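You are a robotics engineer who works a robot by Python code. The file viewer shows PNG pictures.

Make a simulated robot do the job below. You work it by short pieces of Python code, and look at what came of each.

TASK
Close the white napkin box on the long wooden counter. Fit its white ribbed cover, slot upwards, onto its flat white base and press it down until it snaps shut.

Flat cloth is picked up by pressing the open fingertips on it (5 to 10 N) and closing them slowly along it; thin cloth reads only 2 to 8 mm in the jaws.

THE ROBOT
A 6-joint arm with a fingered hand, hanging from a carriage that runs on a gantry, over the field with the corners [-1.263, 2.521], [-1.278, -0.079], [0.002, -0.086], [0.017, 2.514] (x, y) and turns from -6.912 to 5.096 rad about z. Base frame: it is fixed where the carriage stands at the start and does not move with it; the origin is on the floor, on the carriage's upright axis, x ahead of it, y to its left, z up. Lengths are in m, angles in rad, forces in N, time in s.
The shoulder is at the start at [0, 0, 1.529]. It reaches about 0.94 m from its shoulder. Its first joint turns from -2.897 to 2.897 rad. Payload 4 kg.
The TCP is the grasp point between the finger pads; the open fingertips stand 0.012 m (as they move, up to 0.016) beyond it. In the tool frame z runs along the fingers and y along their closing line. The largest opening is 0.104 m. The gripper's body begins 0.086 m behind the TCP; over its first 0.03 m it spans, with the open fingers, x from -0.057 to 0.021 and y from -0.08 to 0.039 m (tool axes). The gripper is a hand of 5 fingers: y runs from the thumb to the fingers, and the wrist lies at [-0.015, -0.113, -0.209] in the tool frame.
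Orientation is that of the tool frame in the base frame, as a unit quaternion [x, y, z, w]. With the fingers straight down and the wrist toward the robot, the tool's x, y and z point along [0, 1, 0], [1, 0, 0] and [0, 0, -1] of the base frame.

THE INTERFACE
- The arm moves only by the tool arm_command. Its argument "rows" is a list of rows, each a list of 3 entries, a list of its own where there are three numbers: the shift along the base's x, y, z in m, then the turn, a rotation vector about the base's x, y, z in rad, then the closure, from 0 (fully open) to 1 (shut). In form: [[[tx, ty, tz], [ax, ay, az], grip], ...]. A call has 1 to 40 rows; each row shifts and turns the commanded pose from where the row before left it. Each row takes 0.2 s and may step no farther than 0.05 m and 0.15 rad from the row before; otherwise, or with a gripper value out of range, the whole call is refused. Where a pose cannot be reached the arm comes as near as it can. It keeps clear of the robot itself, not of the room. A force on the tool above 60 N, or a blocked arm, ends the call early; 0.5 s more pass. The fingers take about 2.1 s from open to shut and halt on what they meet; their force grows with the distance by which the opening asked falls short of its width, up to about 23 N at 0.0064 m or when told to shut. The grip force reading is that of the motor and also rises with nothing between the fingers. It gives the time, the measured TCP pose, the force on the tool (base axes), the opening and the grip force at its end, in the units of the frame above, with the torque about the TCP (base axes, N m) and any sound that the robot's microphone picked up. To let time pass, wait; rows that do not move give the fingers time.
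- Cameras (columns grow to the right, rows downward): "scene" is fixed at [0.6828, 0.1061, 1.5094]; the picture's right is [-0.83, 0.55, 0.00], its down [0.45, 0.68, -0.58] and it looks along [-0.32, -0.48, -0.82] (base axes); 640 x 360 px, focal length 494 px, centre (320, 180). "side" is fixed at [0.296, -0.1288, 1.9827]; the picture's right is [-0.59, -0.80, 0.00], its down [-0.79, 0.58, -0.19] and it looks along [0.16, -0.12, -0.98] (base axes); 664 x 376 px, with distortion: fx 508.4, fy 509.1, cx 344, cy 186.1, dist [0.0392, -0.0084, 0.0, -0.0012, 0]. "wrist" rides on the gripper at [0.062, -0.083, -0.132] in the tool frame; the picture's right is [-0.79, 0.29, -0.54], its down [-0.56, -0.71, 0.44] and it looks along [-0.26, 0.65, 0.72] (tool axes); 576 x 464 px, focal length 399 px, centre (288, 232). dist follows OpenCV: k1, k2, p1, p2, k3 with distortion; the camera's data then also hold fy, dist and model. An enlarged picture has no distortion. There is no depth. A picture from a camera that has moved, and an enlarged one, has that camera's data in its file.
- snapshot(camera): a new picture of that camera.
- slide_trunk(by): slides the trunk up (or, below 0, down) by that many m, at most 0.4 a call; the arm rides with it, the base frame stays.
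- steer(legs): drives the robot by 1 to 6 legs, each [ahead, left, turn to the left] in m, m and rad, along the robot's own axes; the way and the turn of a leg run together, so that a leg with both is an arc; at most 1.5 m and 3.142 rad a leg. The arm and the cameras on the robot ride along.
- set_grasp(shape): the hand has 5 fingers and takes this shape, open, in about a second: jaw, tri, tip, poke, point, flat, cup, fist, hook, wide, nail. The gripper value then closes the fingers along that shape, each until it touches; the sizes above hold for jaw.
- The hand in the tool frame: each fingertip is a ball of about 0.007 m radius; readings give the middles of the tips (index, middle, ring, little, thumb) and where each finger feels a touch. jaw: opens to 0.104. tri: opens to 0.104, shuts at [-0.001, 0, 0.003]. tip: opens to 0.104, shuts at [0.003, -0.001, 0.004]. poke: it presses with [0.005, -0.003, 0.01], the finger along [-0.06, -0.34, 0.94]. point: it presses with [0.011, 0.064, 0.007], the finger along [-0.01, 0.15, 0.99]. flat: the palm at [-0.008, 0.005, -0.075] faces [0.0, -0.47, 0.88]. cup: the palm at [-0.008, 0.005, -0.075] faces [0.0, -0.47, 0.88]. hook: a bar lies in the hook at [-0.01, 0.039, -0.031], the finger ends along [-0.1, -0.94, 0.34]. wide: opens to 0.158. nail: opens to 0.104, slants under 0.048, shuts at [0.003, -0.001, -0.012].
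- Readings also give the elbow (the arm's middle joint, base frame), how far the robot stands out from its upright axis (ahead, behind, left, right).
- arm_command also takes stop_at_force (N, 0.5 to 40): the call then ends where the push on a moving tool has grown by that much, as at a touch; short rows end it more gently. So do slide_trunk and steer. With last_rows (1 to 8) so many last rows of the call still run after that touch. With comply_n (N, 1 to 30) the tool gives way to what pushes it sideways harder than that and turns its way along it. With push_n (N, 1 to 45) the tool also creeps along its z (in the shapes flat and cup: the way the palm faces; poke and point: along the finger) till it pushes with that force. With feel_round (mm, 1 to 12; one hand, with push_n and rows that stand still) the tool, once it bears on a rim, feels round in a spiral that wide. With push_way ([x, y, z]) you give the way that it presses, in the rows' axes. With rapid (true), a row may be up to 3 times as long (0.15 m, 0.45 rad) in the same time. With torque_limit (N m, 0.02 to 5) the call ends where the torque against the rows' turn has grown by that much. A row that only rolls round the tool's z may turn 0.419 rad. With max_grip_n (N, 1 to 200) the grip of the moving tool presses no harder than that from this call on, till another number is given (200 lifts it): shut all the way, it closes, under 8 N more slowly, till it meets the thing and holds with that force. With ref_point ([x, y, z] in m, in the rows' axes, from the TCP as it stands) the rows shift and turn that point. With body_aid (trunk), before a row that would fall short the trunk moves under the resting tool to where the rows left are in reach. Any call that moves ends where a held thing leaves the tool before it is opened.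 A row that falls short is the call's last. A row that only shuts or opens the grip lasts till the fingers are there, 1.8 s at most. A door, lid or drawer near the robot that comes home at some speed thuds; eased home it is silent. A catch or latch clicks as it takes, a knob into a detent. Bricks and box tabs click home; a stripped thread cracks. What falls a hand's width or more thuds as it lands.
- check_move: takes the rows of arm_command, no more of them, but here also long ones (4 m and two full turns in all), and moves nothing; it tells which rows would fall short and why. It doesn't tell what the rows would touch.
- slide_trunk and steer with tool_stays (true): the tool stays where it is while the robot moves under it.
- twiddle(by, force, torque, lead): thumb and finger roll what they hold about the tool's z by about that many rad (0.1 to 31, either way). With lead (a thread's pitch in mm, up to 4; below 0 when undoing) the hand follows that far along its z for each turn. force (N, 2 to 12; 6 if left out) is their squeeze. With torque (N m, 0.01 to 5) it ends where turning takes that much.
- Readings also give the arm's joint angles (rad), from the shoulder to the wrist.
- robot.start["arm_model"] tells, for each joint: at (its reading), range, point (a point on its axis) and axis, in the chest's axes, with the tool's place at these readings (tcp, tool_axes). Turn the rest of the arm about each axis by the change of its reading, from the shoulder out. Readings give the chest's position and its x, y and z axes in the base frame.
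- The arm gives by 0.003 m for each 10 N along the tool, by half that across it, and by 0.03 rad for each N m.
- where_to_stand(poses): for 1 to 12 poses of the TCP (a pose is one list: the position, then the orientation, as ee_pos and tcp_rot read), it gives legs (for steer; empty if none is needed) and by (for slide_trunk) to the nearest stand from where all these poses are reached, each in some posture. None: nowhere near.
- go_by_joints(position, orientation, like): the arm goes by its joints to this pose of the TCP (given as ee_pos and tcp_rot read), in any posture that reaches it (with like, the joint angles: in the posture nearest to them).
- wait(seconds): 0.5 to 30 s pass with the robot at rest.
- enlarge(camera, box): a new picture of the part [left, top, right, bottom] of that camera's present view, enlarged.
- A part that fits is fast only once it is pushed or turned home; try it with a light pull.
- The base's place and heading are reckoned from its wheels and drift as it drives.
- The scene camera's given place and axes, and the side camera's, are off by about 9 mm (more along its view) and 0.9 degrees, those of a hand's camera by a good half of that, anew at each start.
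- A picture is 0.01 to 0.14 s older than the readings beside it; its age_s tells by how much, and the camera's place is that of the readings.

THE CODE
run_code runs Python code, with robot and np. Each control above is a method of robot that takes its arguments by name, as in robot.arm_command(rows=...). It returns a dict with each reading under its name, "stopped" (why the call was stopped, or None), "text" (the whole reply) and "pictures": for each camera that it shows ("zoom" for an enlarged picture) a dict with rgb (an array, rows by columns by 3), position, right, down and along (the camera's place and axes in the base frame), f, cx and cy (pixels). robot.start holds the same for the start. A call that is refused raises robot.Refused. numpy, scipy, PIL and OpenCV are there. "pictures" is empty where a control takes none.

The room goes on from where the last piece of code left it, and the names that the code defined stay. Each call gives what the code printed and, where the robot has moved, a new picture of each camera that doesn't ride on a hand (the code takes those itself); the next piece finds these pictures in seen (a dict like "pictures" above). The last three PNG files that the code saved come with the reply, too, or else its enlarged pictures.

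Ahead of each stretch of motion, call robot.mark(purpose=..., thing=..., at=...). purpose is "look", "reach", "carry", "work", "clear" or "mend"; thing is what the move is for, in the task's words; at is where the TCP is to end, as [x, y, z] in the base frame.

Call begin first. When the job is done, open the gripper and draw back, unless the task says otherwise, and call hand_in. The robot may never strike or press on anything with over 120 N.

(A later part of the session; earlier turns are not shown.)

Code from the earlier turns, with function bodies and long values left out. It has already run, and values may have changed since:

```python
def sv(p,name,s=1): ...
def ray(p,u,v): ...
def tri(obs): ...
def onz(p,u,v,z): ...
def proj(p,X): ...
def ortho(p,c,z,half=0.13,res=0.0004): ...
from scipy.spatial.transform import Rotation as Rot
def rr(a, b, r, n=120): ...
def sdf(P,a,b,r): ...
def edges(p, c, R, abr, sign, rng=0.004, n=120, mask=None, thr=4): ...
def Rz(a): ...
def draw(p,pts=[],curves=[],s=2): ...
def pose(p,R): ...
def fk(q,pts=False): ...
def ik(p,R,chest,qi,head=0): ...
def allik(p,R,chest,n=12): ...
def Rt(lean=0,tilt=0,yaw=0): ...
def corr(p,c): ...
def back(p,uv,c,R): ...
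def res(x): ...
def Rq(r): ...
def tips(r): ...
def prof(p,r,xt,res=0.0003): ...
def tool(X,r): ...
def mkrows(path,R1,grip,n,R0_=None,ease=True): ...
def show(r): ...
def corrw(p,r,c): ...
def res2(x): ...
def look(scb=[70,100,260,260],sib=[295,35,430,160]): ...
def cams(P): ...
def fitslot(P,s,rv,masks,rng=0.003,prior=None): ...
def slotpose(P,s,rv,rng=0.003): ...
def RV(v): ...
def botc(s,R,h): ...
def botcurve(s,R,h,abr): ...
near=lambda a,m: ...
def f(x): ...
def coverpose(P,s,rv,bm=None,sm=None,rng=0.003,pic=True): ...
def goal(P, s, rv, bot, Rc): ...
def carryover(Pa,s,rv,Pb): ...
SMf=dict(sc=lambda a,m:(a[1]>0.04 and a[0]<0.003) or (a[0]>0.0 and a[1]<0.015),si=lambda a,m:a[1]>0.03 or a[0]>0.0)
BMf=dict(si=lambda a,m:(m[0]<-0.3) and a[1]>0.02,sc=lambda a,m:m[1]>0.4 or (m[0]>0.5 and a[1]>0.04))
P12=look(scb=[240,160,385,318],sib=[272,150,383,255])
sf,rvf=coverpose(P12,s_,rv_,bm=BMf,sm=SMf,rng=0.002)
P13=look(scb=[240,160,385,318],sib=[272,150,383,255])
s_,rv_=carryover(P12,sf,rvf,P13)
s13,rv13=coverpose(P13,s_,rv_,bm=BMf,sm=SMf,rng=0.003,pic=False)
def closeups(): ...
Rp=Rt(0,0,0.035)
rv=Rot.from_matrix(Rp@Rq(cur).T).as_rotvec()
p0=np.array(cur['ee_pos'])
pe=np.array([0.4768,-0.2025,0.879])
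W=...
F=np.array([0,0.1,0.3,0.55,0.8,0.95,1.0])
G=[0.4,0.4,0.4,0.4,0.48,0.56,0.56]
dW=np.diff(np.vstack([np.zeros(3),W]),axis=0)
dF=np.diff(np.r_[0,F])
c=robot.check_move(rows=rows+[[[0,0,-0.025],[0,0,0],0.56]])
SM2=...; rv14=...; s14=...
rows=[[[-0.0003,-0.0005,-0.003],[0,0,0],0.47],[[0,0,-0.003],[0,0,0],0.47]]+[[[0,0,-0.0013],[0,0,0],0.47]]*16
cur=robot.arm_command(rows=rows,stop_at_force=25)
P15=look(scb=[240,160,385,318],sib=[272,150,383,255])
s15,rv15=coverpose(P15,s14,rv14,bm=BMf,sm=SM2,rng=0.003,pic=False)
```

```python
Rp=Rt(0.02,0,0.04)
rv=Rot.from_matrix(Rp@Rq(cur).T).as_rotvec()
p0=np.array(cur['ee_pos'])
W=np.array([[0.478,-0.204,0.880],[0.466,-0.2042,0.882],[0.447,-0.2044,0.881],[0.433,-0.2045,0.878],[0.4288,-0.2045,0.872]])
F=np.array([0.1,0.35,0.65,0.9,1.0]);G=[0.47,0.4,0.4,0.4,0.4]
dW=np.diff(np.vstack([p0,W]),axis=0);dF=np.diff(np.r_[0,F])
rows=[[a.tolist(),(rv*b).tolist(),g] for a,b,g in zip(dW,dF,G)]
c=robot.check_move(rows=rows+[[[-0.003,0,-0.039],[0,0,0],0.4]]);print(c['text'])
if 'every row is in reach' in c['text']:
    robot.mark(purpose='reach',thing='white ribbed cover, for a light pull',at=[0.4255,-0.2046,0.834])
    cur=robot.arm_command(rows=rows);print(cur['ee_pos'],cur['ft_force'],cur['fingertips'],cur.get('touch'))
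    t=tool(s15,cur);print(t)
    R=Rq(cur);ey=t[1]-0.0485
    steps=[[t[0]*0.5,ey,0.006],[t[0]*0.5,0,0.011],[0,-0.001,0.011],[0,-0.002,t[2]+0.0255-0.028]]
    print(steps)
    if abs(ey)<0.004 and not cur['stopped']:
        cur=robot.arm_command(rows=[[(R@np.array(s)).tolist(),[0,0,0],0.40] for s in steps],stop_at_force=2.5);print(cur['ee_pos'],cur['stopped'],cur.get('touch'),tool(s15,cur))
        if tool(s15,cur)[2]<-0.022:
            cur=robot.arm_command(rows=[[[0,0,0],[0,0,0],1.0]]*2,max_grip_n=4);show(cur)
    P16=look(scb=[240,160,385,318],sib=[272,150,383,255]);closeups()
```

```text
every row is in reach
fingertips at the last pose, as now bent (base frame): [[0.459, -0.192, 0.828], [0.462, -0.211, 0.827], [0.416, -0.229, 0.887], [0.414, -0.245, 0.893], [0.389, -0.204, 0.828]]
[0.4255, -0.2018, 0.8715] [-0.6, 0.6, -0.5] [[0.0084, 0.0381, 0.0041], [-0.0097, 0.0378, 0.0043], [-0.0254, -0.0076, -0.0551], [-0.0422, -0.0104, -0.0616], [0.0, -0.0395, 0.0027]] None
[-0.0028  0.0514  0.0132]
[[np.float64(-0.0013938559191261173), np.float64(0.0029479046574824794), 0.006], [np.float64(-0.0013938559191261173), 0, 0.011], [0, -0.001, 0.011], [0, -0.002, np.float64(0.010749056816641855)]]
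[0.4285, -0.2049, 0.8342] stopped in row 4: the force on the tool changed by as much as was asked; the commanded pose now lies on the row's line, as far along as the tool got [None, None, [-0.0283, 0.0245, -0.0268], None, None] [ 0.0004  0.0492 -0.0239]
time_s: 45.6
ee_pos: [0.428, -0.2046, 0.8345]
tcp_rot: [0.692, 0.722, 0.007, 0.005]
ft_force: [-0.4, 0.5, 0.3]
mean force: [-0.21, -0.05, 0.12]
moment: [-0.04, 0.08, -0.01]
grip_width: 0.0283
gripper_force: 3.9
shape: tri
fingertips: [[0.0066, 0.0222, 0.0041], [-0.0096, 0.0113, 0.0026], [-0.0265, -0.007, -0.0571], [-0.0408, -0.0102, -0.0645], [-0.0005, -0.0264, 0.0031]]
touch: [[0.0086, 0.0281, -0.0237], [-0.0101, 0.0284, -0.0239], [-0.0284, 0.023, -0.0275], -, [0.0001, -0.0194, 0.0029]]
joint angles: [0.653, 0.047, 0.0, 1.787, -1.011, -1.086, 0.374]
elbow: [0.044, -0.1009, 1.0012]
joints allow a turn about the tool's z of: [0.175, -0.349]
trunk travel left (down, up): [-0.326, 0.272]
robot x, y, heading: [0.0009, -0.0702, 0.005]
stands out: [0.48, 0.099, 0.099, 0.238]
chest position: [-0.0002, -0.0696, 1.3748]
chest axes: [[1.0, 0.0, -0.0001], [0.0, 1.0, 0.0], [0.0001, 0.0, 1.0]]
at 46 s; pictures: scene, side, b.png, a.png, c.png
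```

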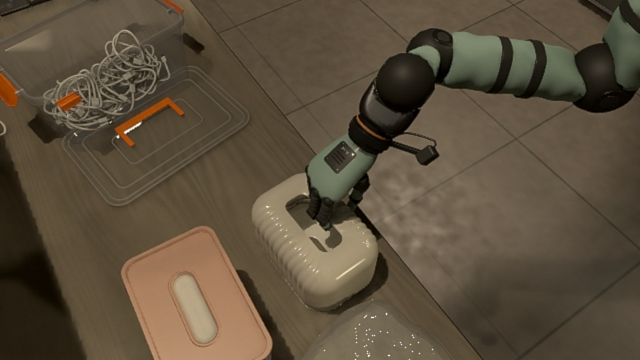

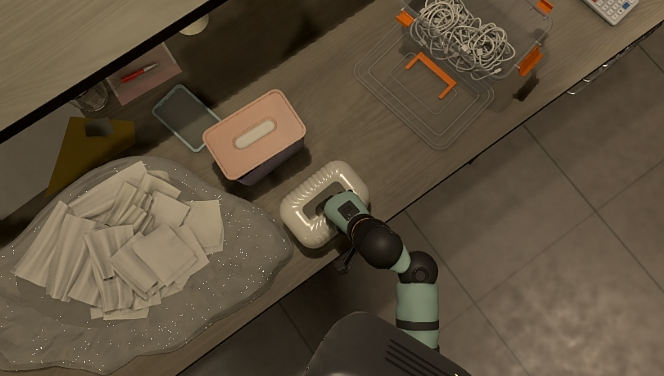

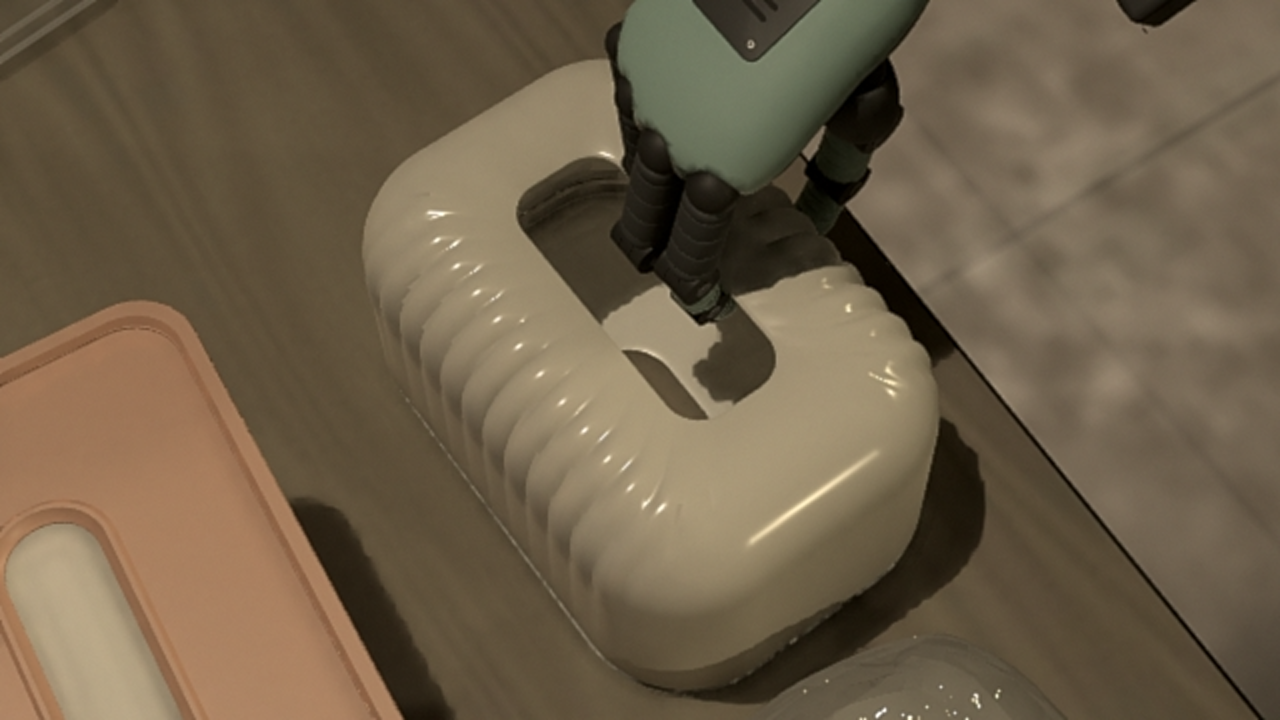

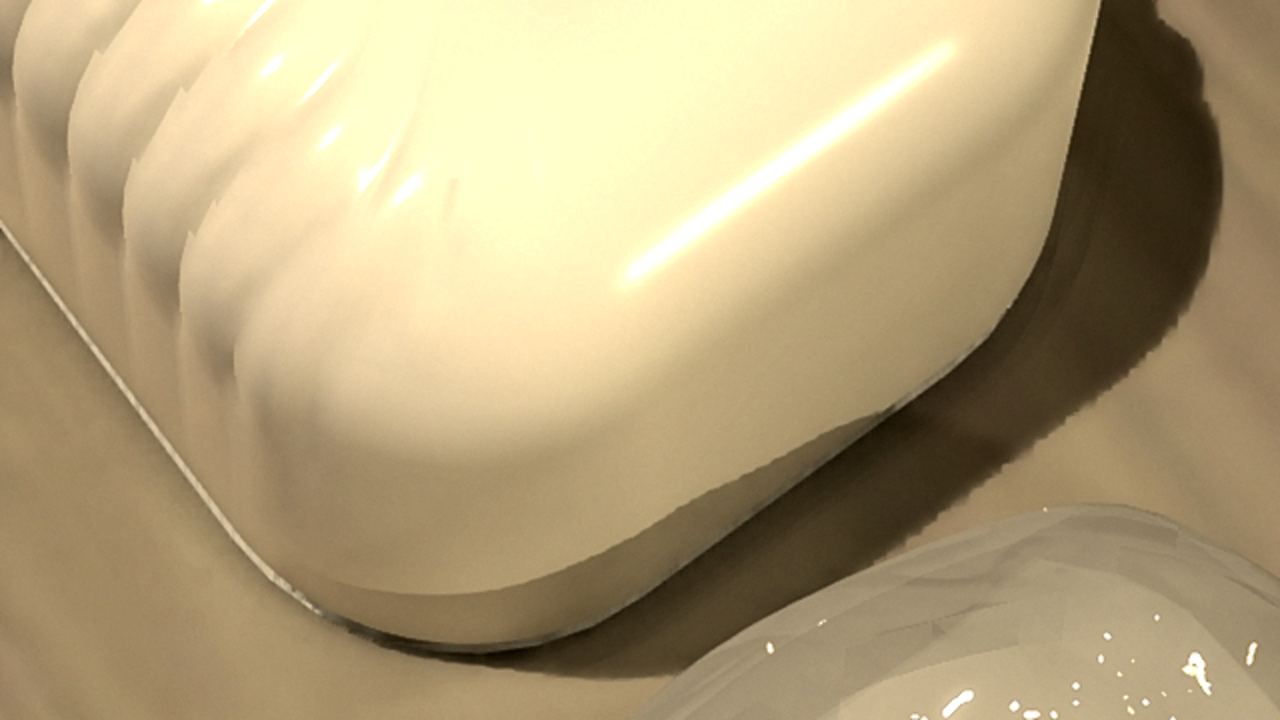

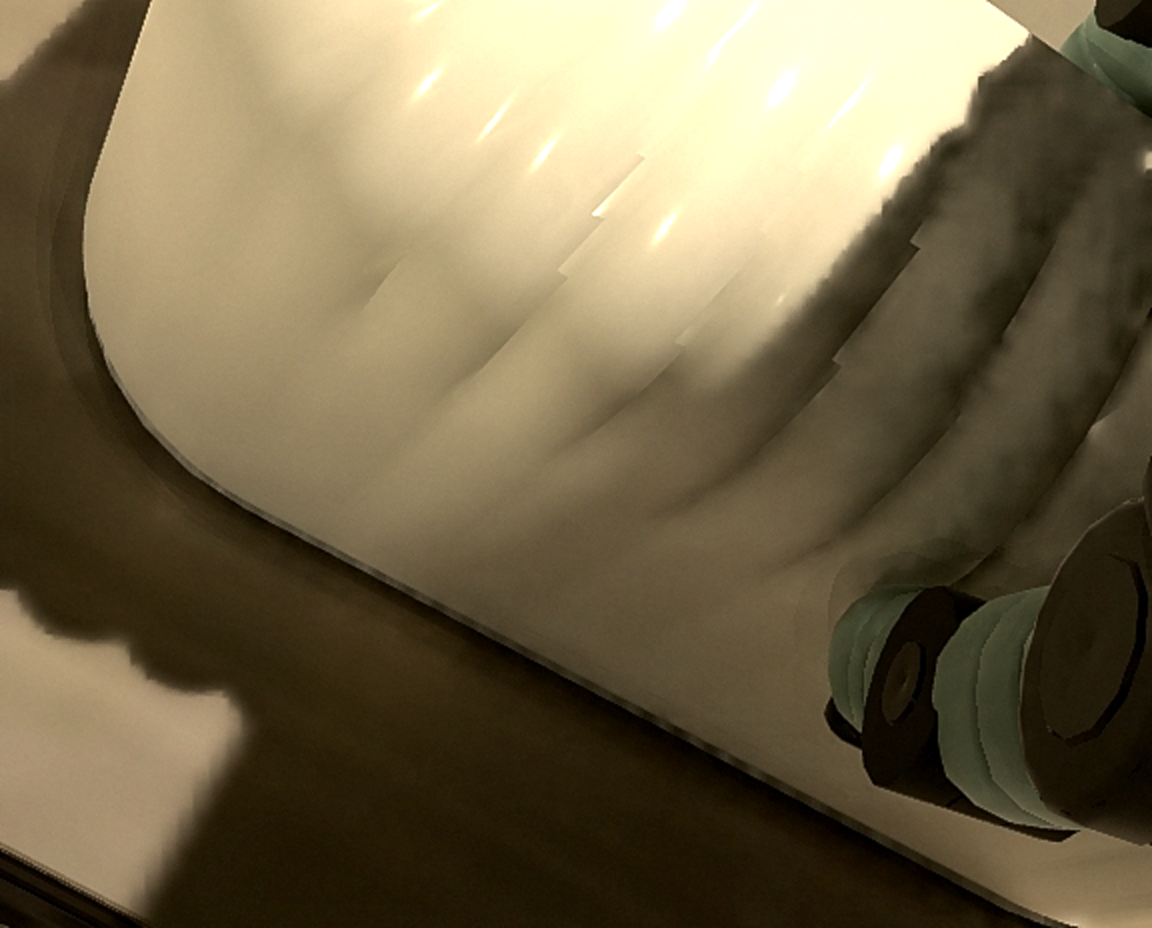

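```python
robot.mark(purpose='work',thing='white ribbed cover, light pull',at=[0.428,-0.2046,0.8465])
cur=robot.arm_command(rows=[[[0,0,0.003],[0,0,0],1.0],[[0,0,0.005],[0,0,0],1.0],[[0,0,0.004],[0,0,0],1.0]]);show(cur)
P17=look(scb=[240,160,385,318],sib=[272,150,383,255]);closeups()
s_,rv_=carryover(P16,s15+[-0.0015,0,0],rv15,P17)
s17,rv17=coverpose(P17,s_,rv_+[0,-0.02,0],bm=BMf,sm=SMf,rng=0.003,pic=False)
```

```text
time_s: 46.6
ee_pos: [0.4269, -0.2061, 0.8463]
tcp_rot: [0.692, 0.722, 0.006, 0.005]
ft_force: [-1.0, 0.2, -1.7]
moment: [0.01, 0.07, -0.05]
grip_width: 0.0275
gripper_force: 3.8
shape: tri
fingertips: [[0.0074, 0.0209, 0.0034], [-0.0096, 0.0113, 0.0026], [-0.0262, -0.0062, -0.0634], [-0.0415, -0.009, -0.0665], [0.0002, -0.0249, 0.003]]
touch: [[0.0092, 0.0279, -0.0239], [-0.0101, 0.0275, -0.0246], -, -, [0.0, -0.02, 0.0031]]
joint angles: [0.668, 0.068, 0.0, 1.813, -1.105, -1.105, 0.463]
elbow: [0.0458, -0.1085, 1.005]
joints allow a turn about the tool's z of: [0.175, -0.175]
trunk travel left (down, up): [-0.326, 0.272]
robot x, y, heading: [0.001, -0.0702, 0.005]
stands out: [0.479, 0.1, 0.099, 0.248]
chest position: [-0.0002, -0.0696, 1.3748]
chest axes: [[1.0, 0.0, 0.0], [0.0, 1.0, -0.0001], [0.0, 0.0001, 1.0]]
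slot [ 0.4751 -0.2034  0.8721] rv [ 0.0117 -0.0023  0.0703] bottom [ 0.4753 -0.2023  0.7762] res 0.24 {'sc': 46, 'si': 69} {'si': 18, 'sc': 34}
 in tool [ 0.0006  0.0487 -0.0251] rel rot [0.0107 0.0131 0.0278]
at 47 s; pictures: scene, side, b.png, a.png, c.png
```

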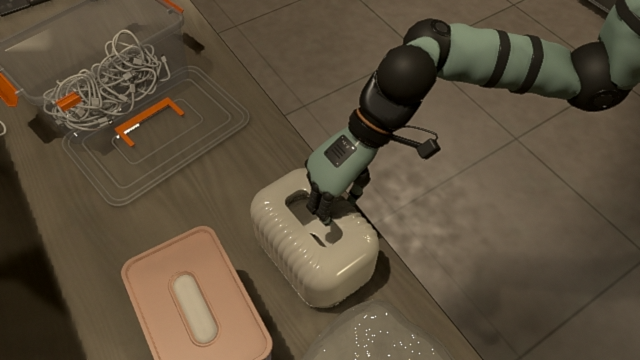

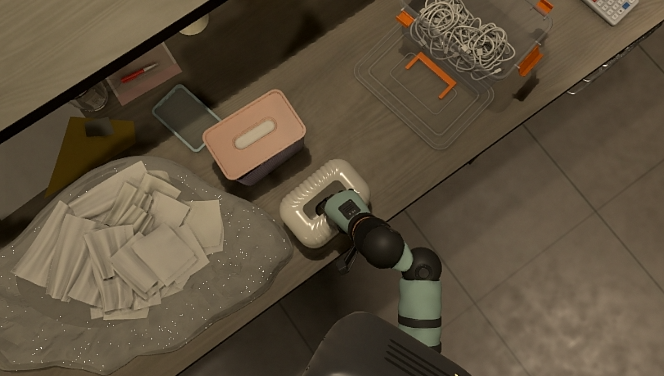

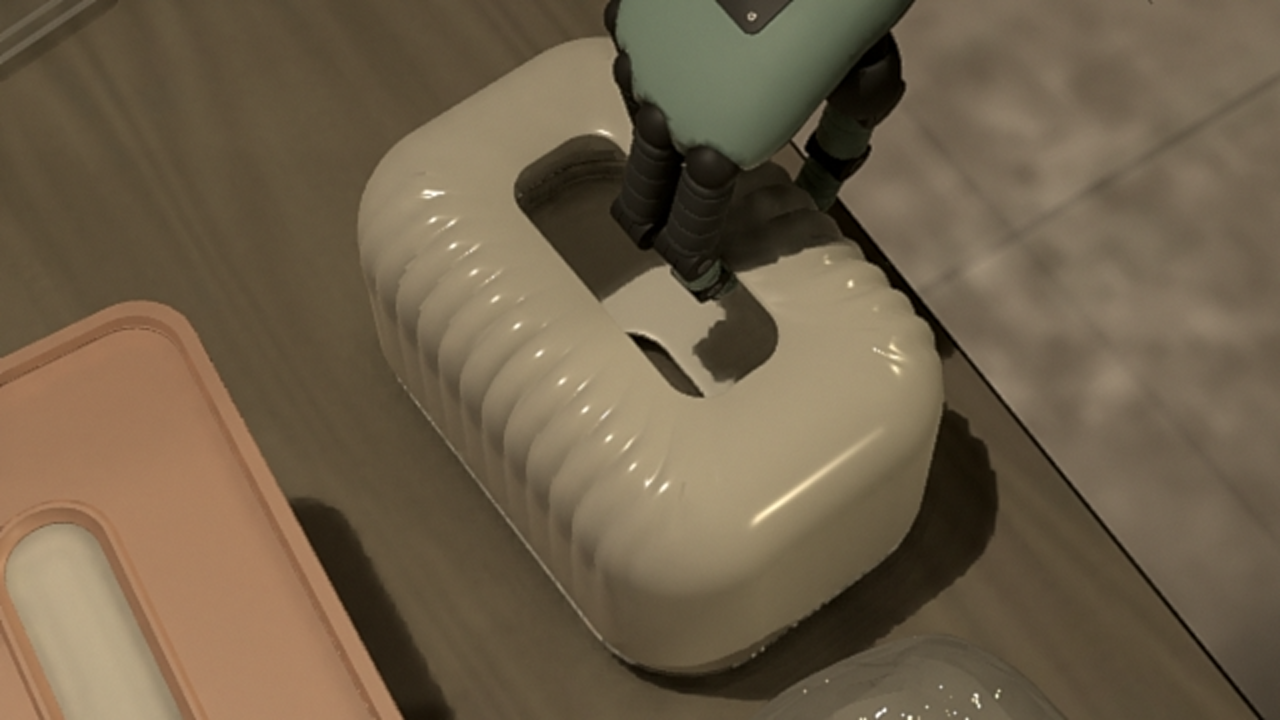

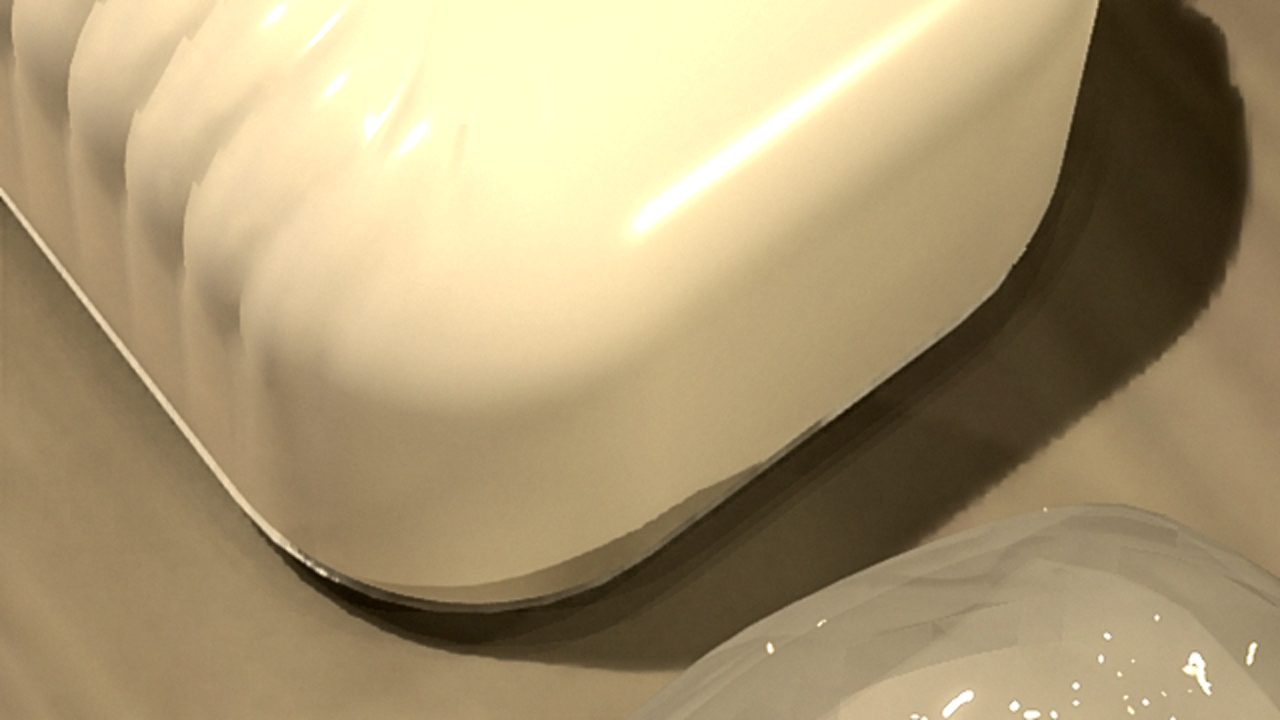

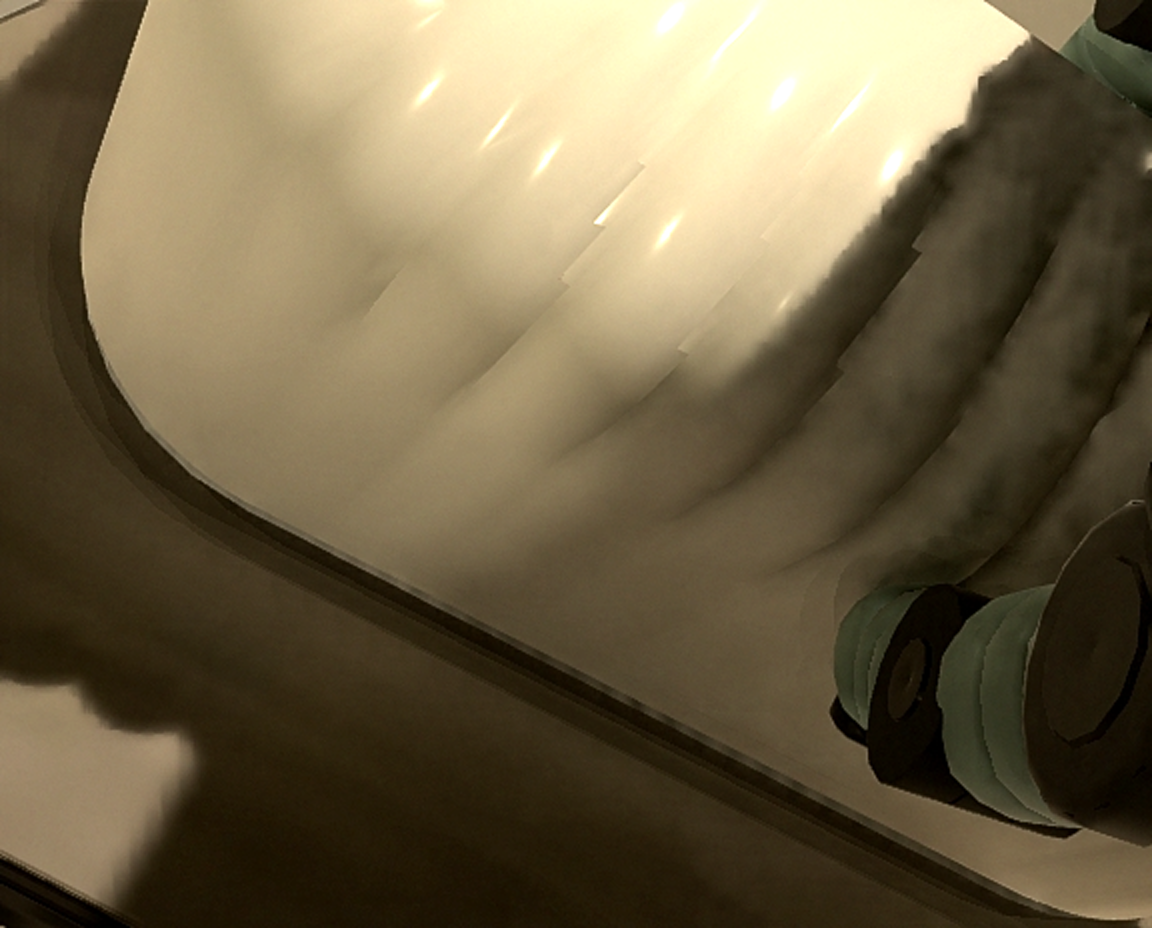

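```python
robot.mark(purpose='carry',thing='closed napkin box',at=[0.428,-0.205,0.834])
rows=[[[0.0005,0.0005,-0.004],[0,0,0],1.0],[[0.0005,0.0005,-0.003],[0,0,0],1.0]]+[[[0,0,-0.0015],[0,0,0],1.0]]*5
cur=robot.arm_command(rows=rows,stop_at_force=2.5);print(cur['text'])
if cur['ee_pos'][2]<0.8365:
    robot.mark(purpose='clear',thing='closed napkin box',at=[0.43,-0.205,0.99])
    cur=robot.arm_command(rows=[[[0,0,0],[0,0,0],0.40],[[0.001,0,0.008],[0,0,0],0.40],[[0.001,0,0.018],[0,0,0],0.40],[[0,0,0.017],[0,0,0],0.40],[[0,0,0.004],[0,0,0],0.0]],max_grip_n=200);print(cur['ee_pos'],cur['ft_force'],cur['stopped'],cur.get('touch'),cur['grip_width'])
    cur=robot.slide_trunk(by=0.11);show(cur)
    P18=look(scb=[240,160,385,318],sib=[272,150,383,255])
    s18,rv18=coverpose(P18,s17-[-0.001,-0.001,0.013],rv17*[0,0,1],bm=dict(sc=BMf['sc']),sm=dict(sc=lambda a,m:True,w=lambda a,m:a[1]>0.0,si=lambda a,m:a[1]>0.02),rng=0.003,pic=False)
    a=robot.start['pictures']['side']['rgb'];b=robot.snapshot(camera='side')['pictures']['side']['rgb']
    sv(np.vstack([a,b,np.clip(np.abs(a.astype(int)-b)*3,0,255).astype(np.uint8)]),'c.png',1.3)
```

```text
time_s: 49.1
ee_pos: [0.4277, -0.205, 0.8358]
tcp_rot: [0.692, 0.722, 0.006, 0.007]
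ft_force: [0.5, 0.8, 0.1]
moment: [0.01, 0.09, -0.01]
grip_width: 0.025
gripper_force: 4.9
shape: tri
fingertips: [[0.0074, 0.0209, 0.0034], [-0.0096, 0.0113, 0.0026], [-0.0262, -0.0062, -0.0634], [-0.043, -0.0081, -0.0676], [0.0002, -0.0249, 0.003]]
touch: [[0.0095, 0.0274, -0.0246], [-0.0106, 0.0285, -0.0249], -, -, [0.0003, -0.0191, 0.0029]]
joint angles: [0.651, 0.044, 0.0, 1.792, -1.0, -1.086, 0.365]
elbow: [0.0415, -0.1031, 1.0003]
joints allow a turn about the tool's z of: [0.175, -0.349]
trunk travel left (down, up): [-0.326, 0.272]
robot x, y, heading: [0.001, -0.0702, 0.005]
stands out: [0.48, 0.099, 0.099, 0.237]
chest position: [-0.0001, -0.0696, 1.3748]
chest axes: [[1.0, 0.0, 0.0], [0.0, 1.0, 0.0], [0.0, 0.0, 1.0]]
stopped in row 7: the force on the tool changed by as much as was asked; the commanded pose now lies on the row's line, as far along as the tool got
[0.4278, -0.2049, 0.8808] [-0.1, 0.5, -0.7] None None 0.0919
time_s: 53.9
ee_pos: [0.4288, -0.2042, 0.9904]
tcp_rot: [0.692, 0.722, 0.008, 0.008]
ft_force: [-0.6, 0.1, -0.3]
moment: [0.0, -0.04, 0.01]
grip_width: 0.0979
gripper_force: 0.2
shape: tri
fingertips: [[0.011, 0.0578, 0.0023], [-0.0096, 0.059, 0.004], [-0.0257, -0.0065, -0.0556], [-0.0417, -0.0101, -0.0616], [0.0001, -0.0596, 0.001]]
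joint angles: [0.682, 0.14, 0.0, 1.881, -1.389, -1.141, 0.763]
elbow: [0.0716, -0.125, 1.1177]
trunk travel left (down, up): [-0.436, 0.162]
robot x, y, heading: [0.001, -0.0702, 0.005]
stands out: [0.505, 0.1, 0.1, 0.269]
chest position: [-0.0002, -0.0692, 1.4837]
chest axes: [[1.0, 0.0, 0.0], [0.0, 1.0, 0.0], [0.0, 0.0, 1.0]]
slot [ 0.4754 -0.203   0.8578] rv [0.0097 0.0052 0.0592] bottom [ 0.4749 -0.2021  0.7618] res 0.32 {'sc': 95, 'w': 48, 'si': 30} {'sc': 31}
 in tool [-0.0007  0.0436  0.1337] rel rot [0.0104 0.0276 0.0166]
at 56 s; pictures: scene, side, a.png, b.png, c.png
```

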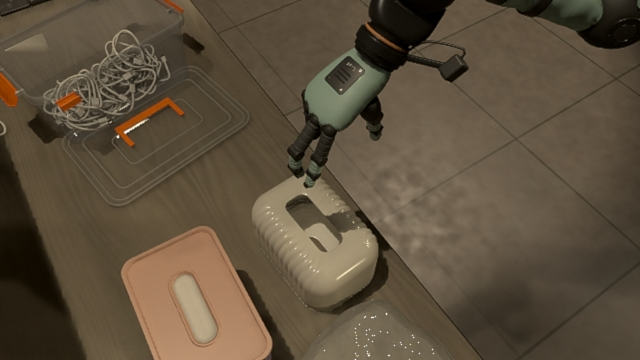

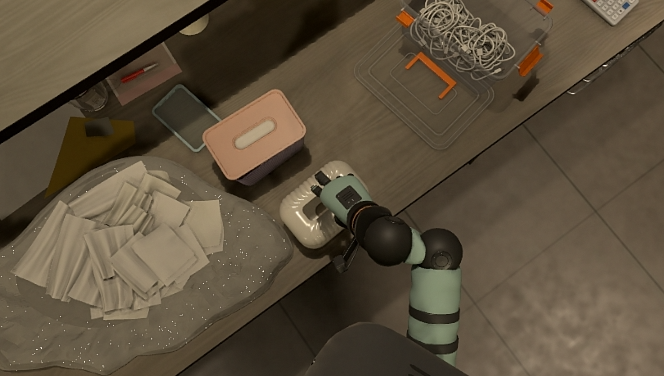

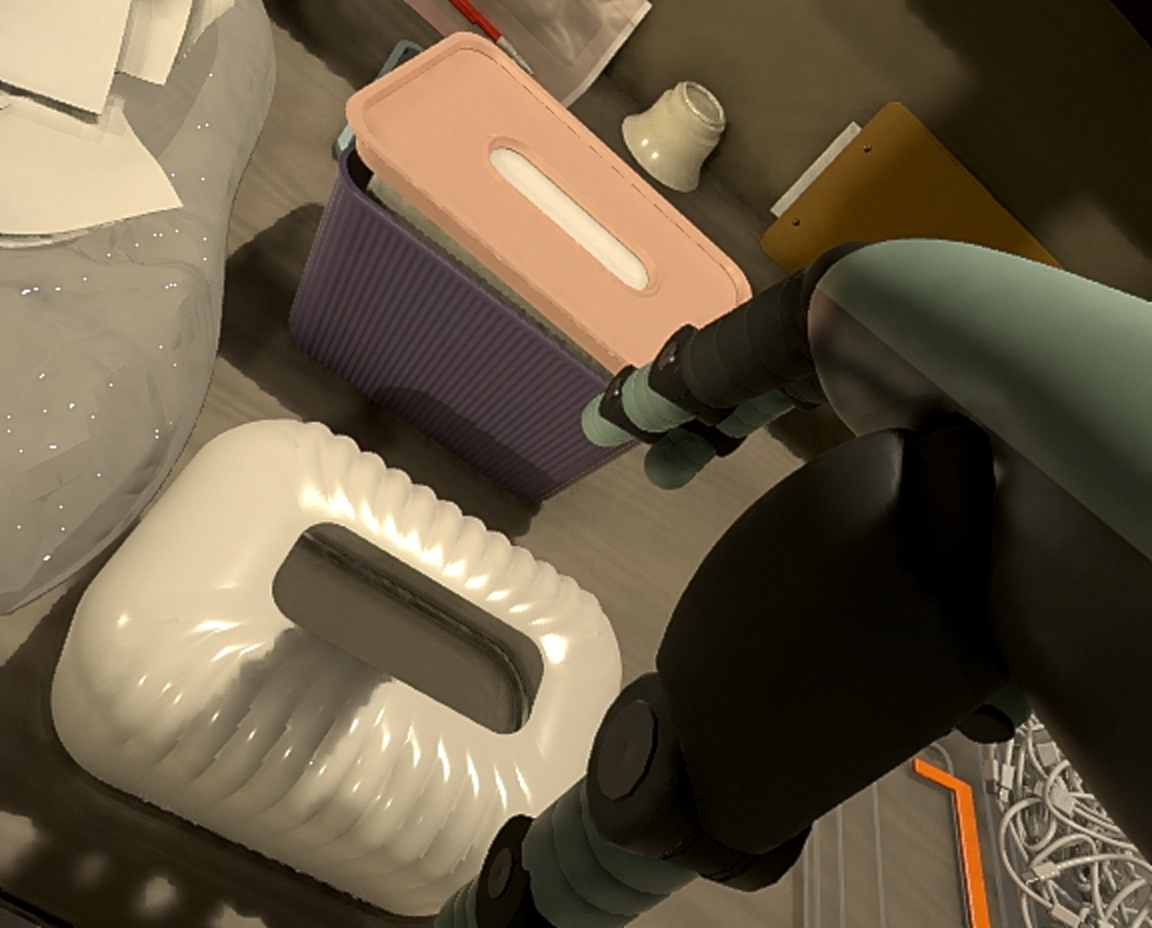

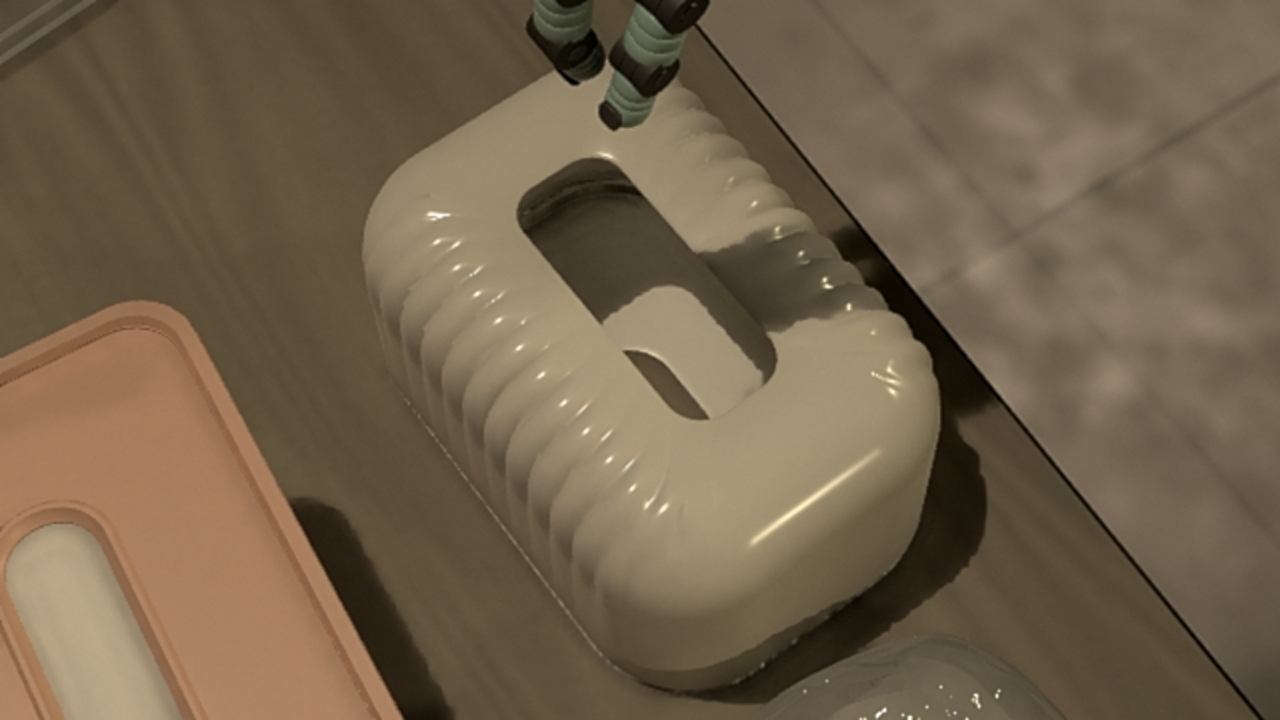

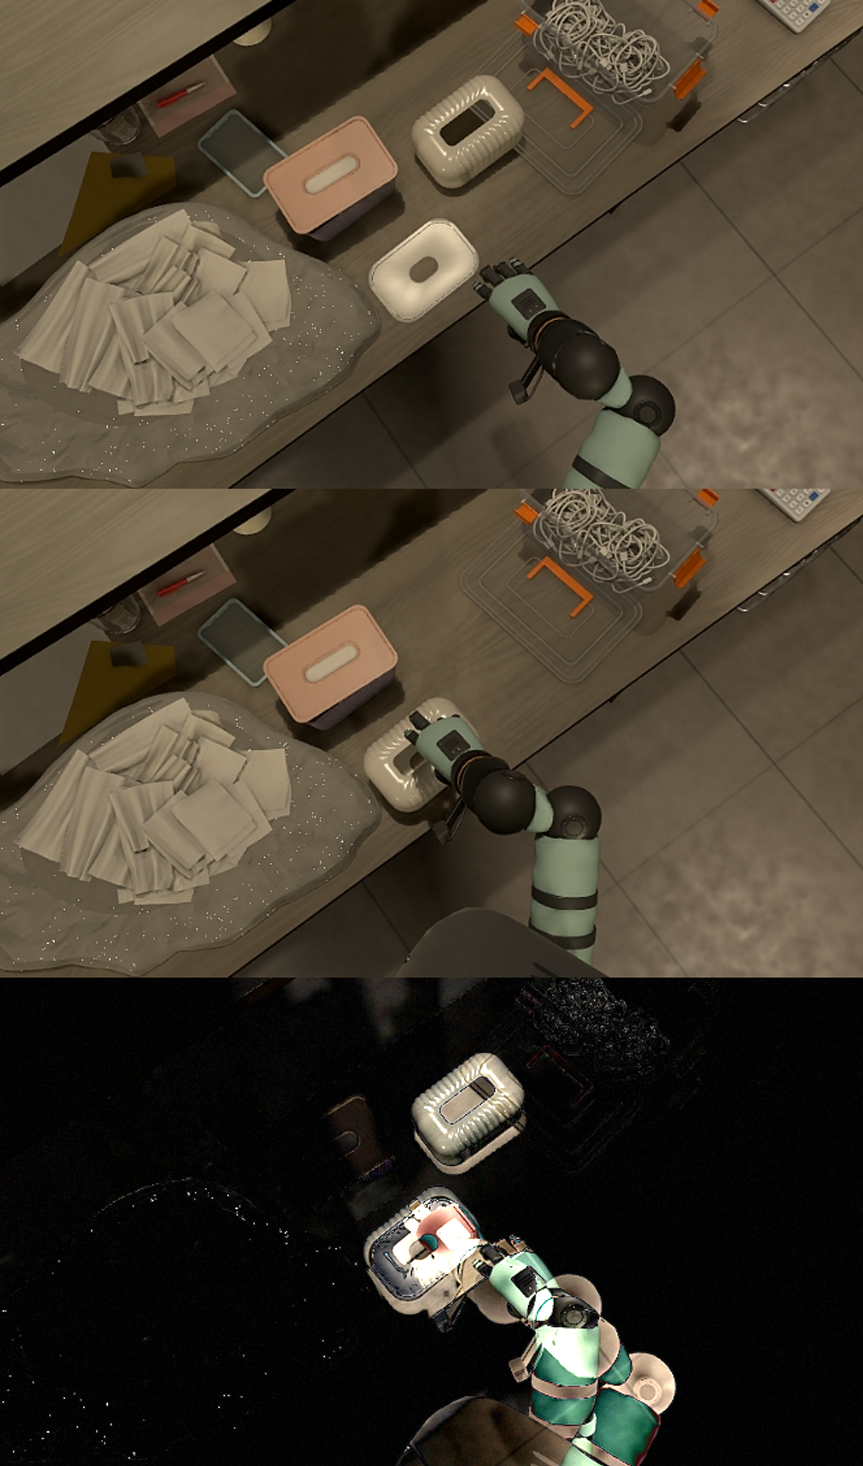

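Request:
hand_in()

```text
Handed in.
```

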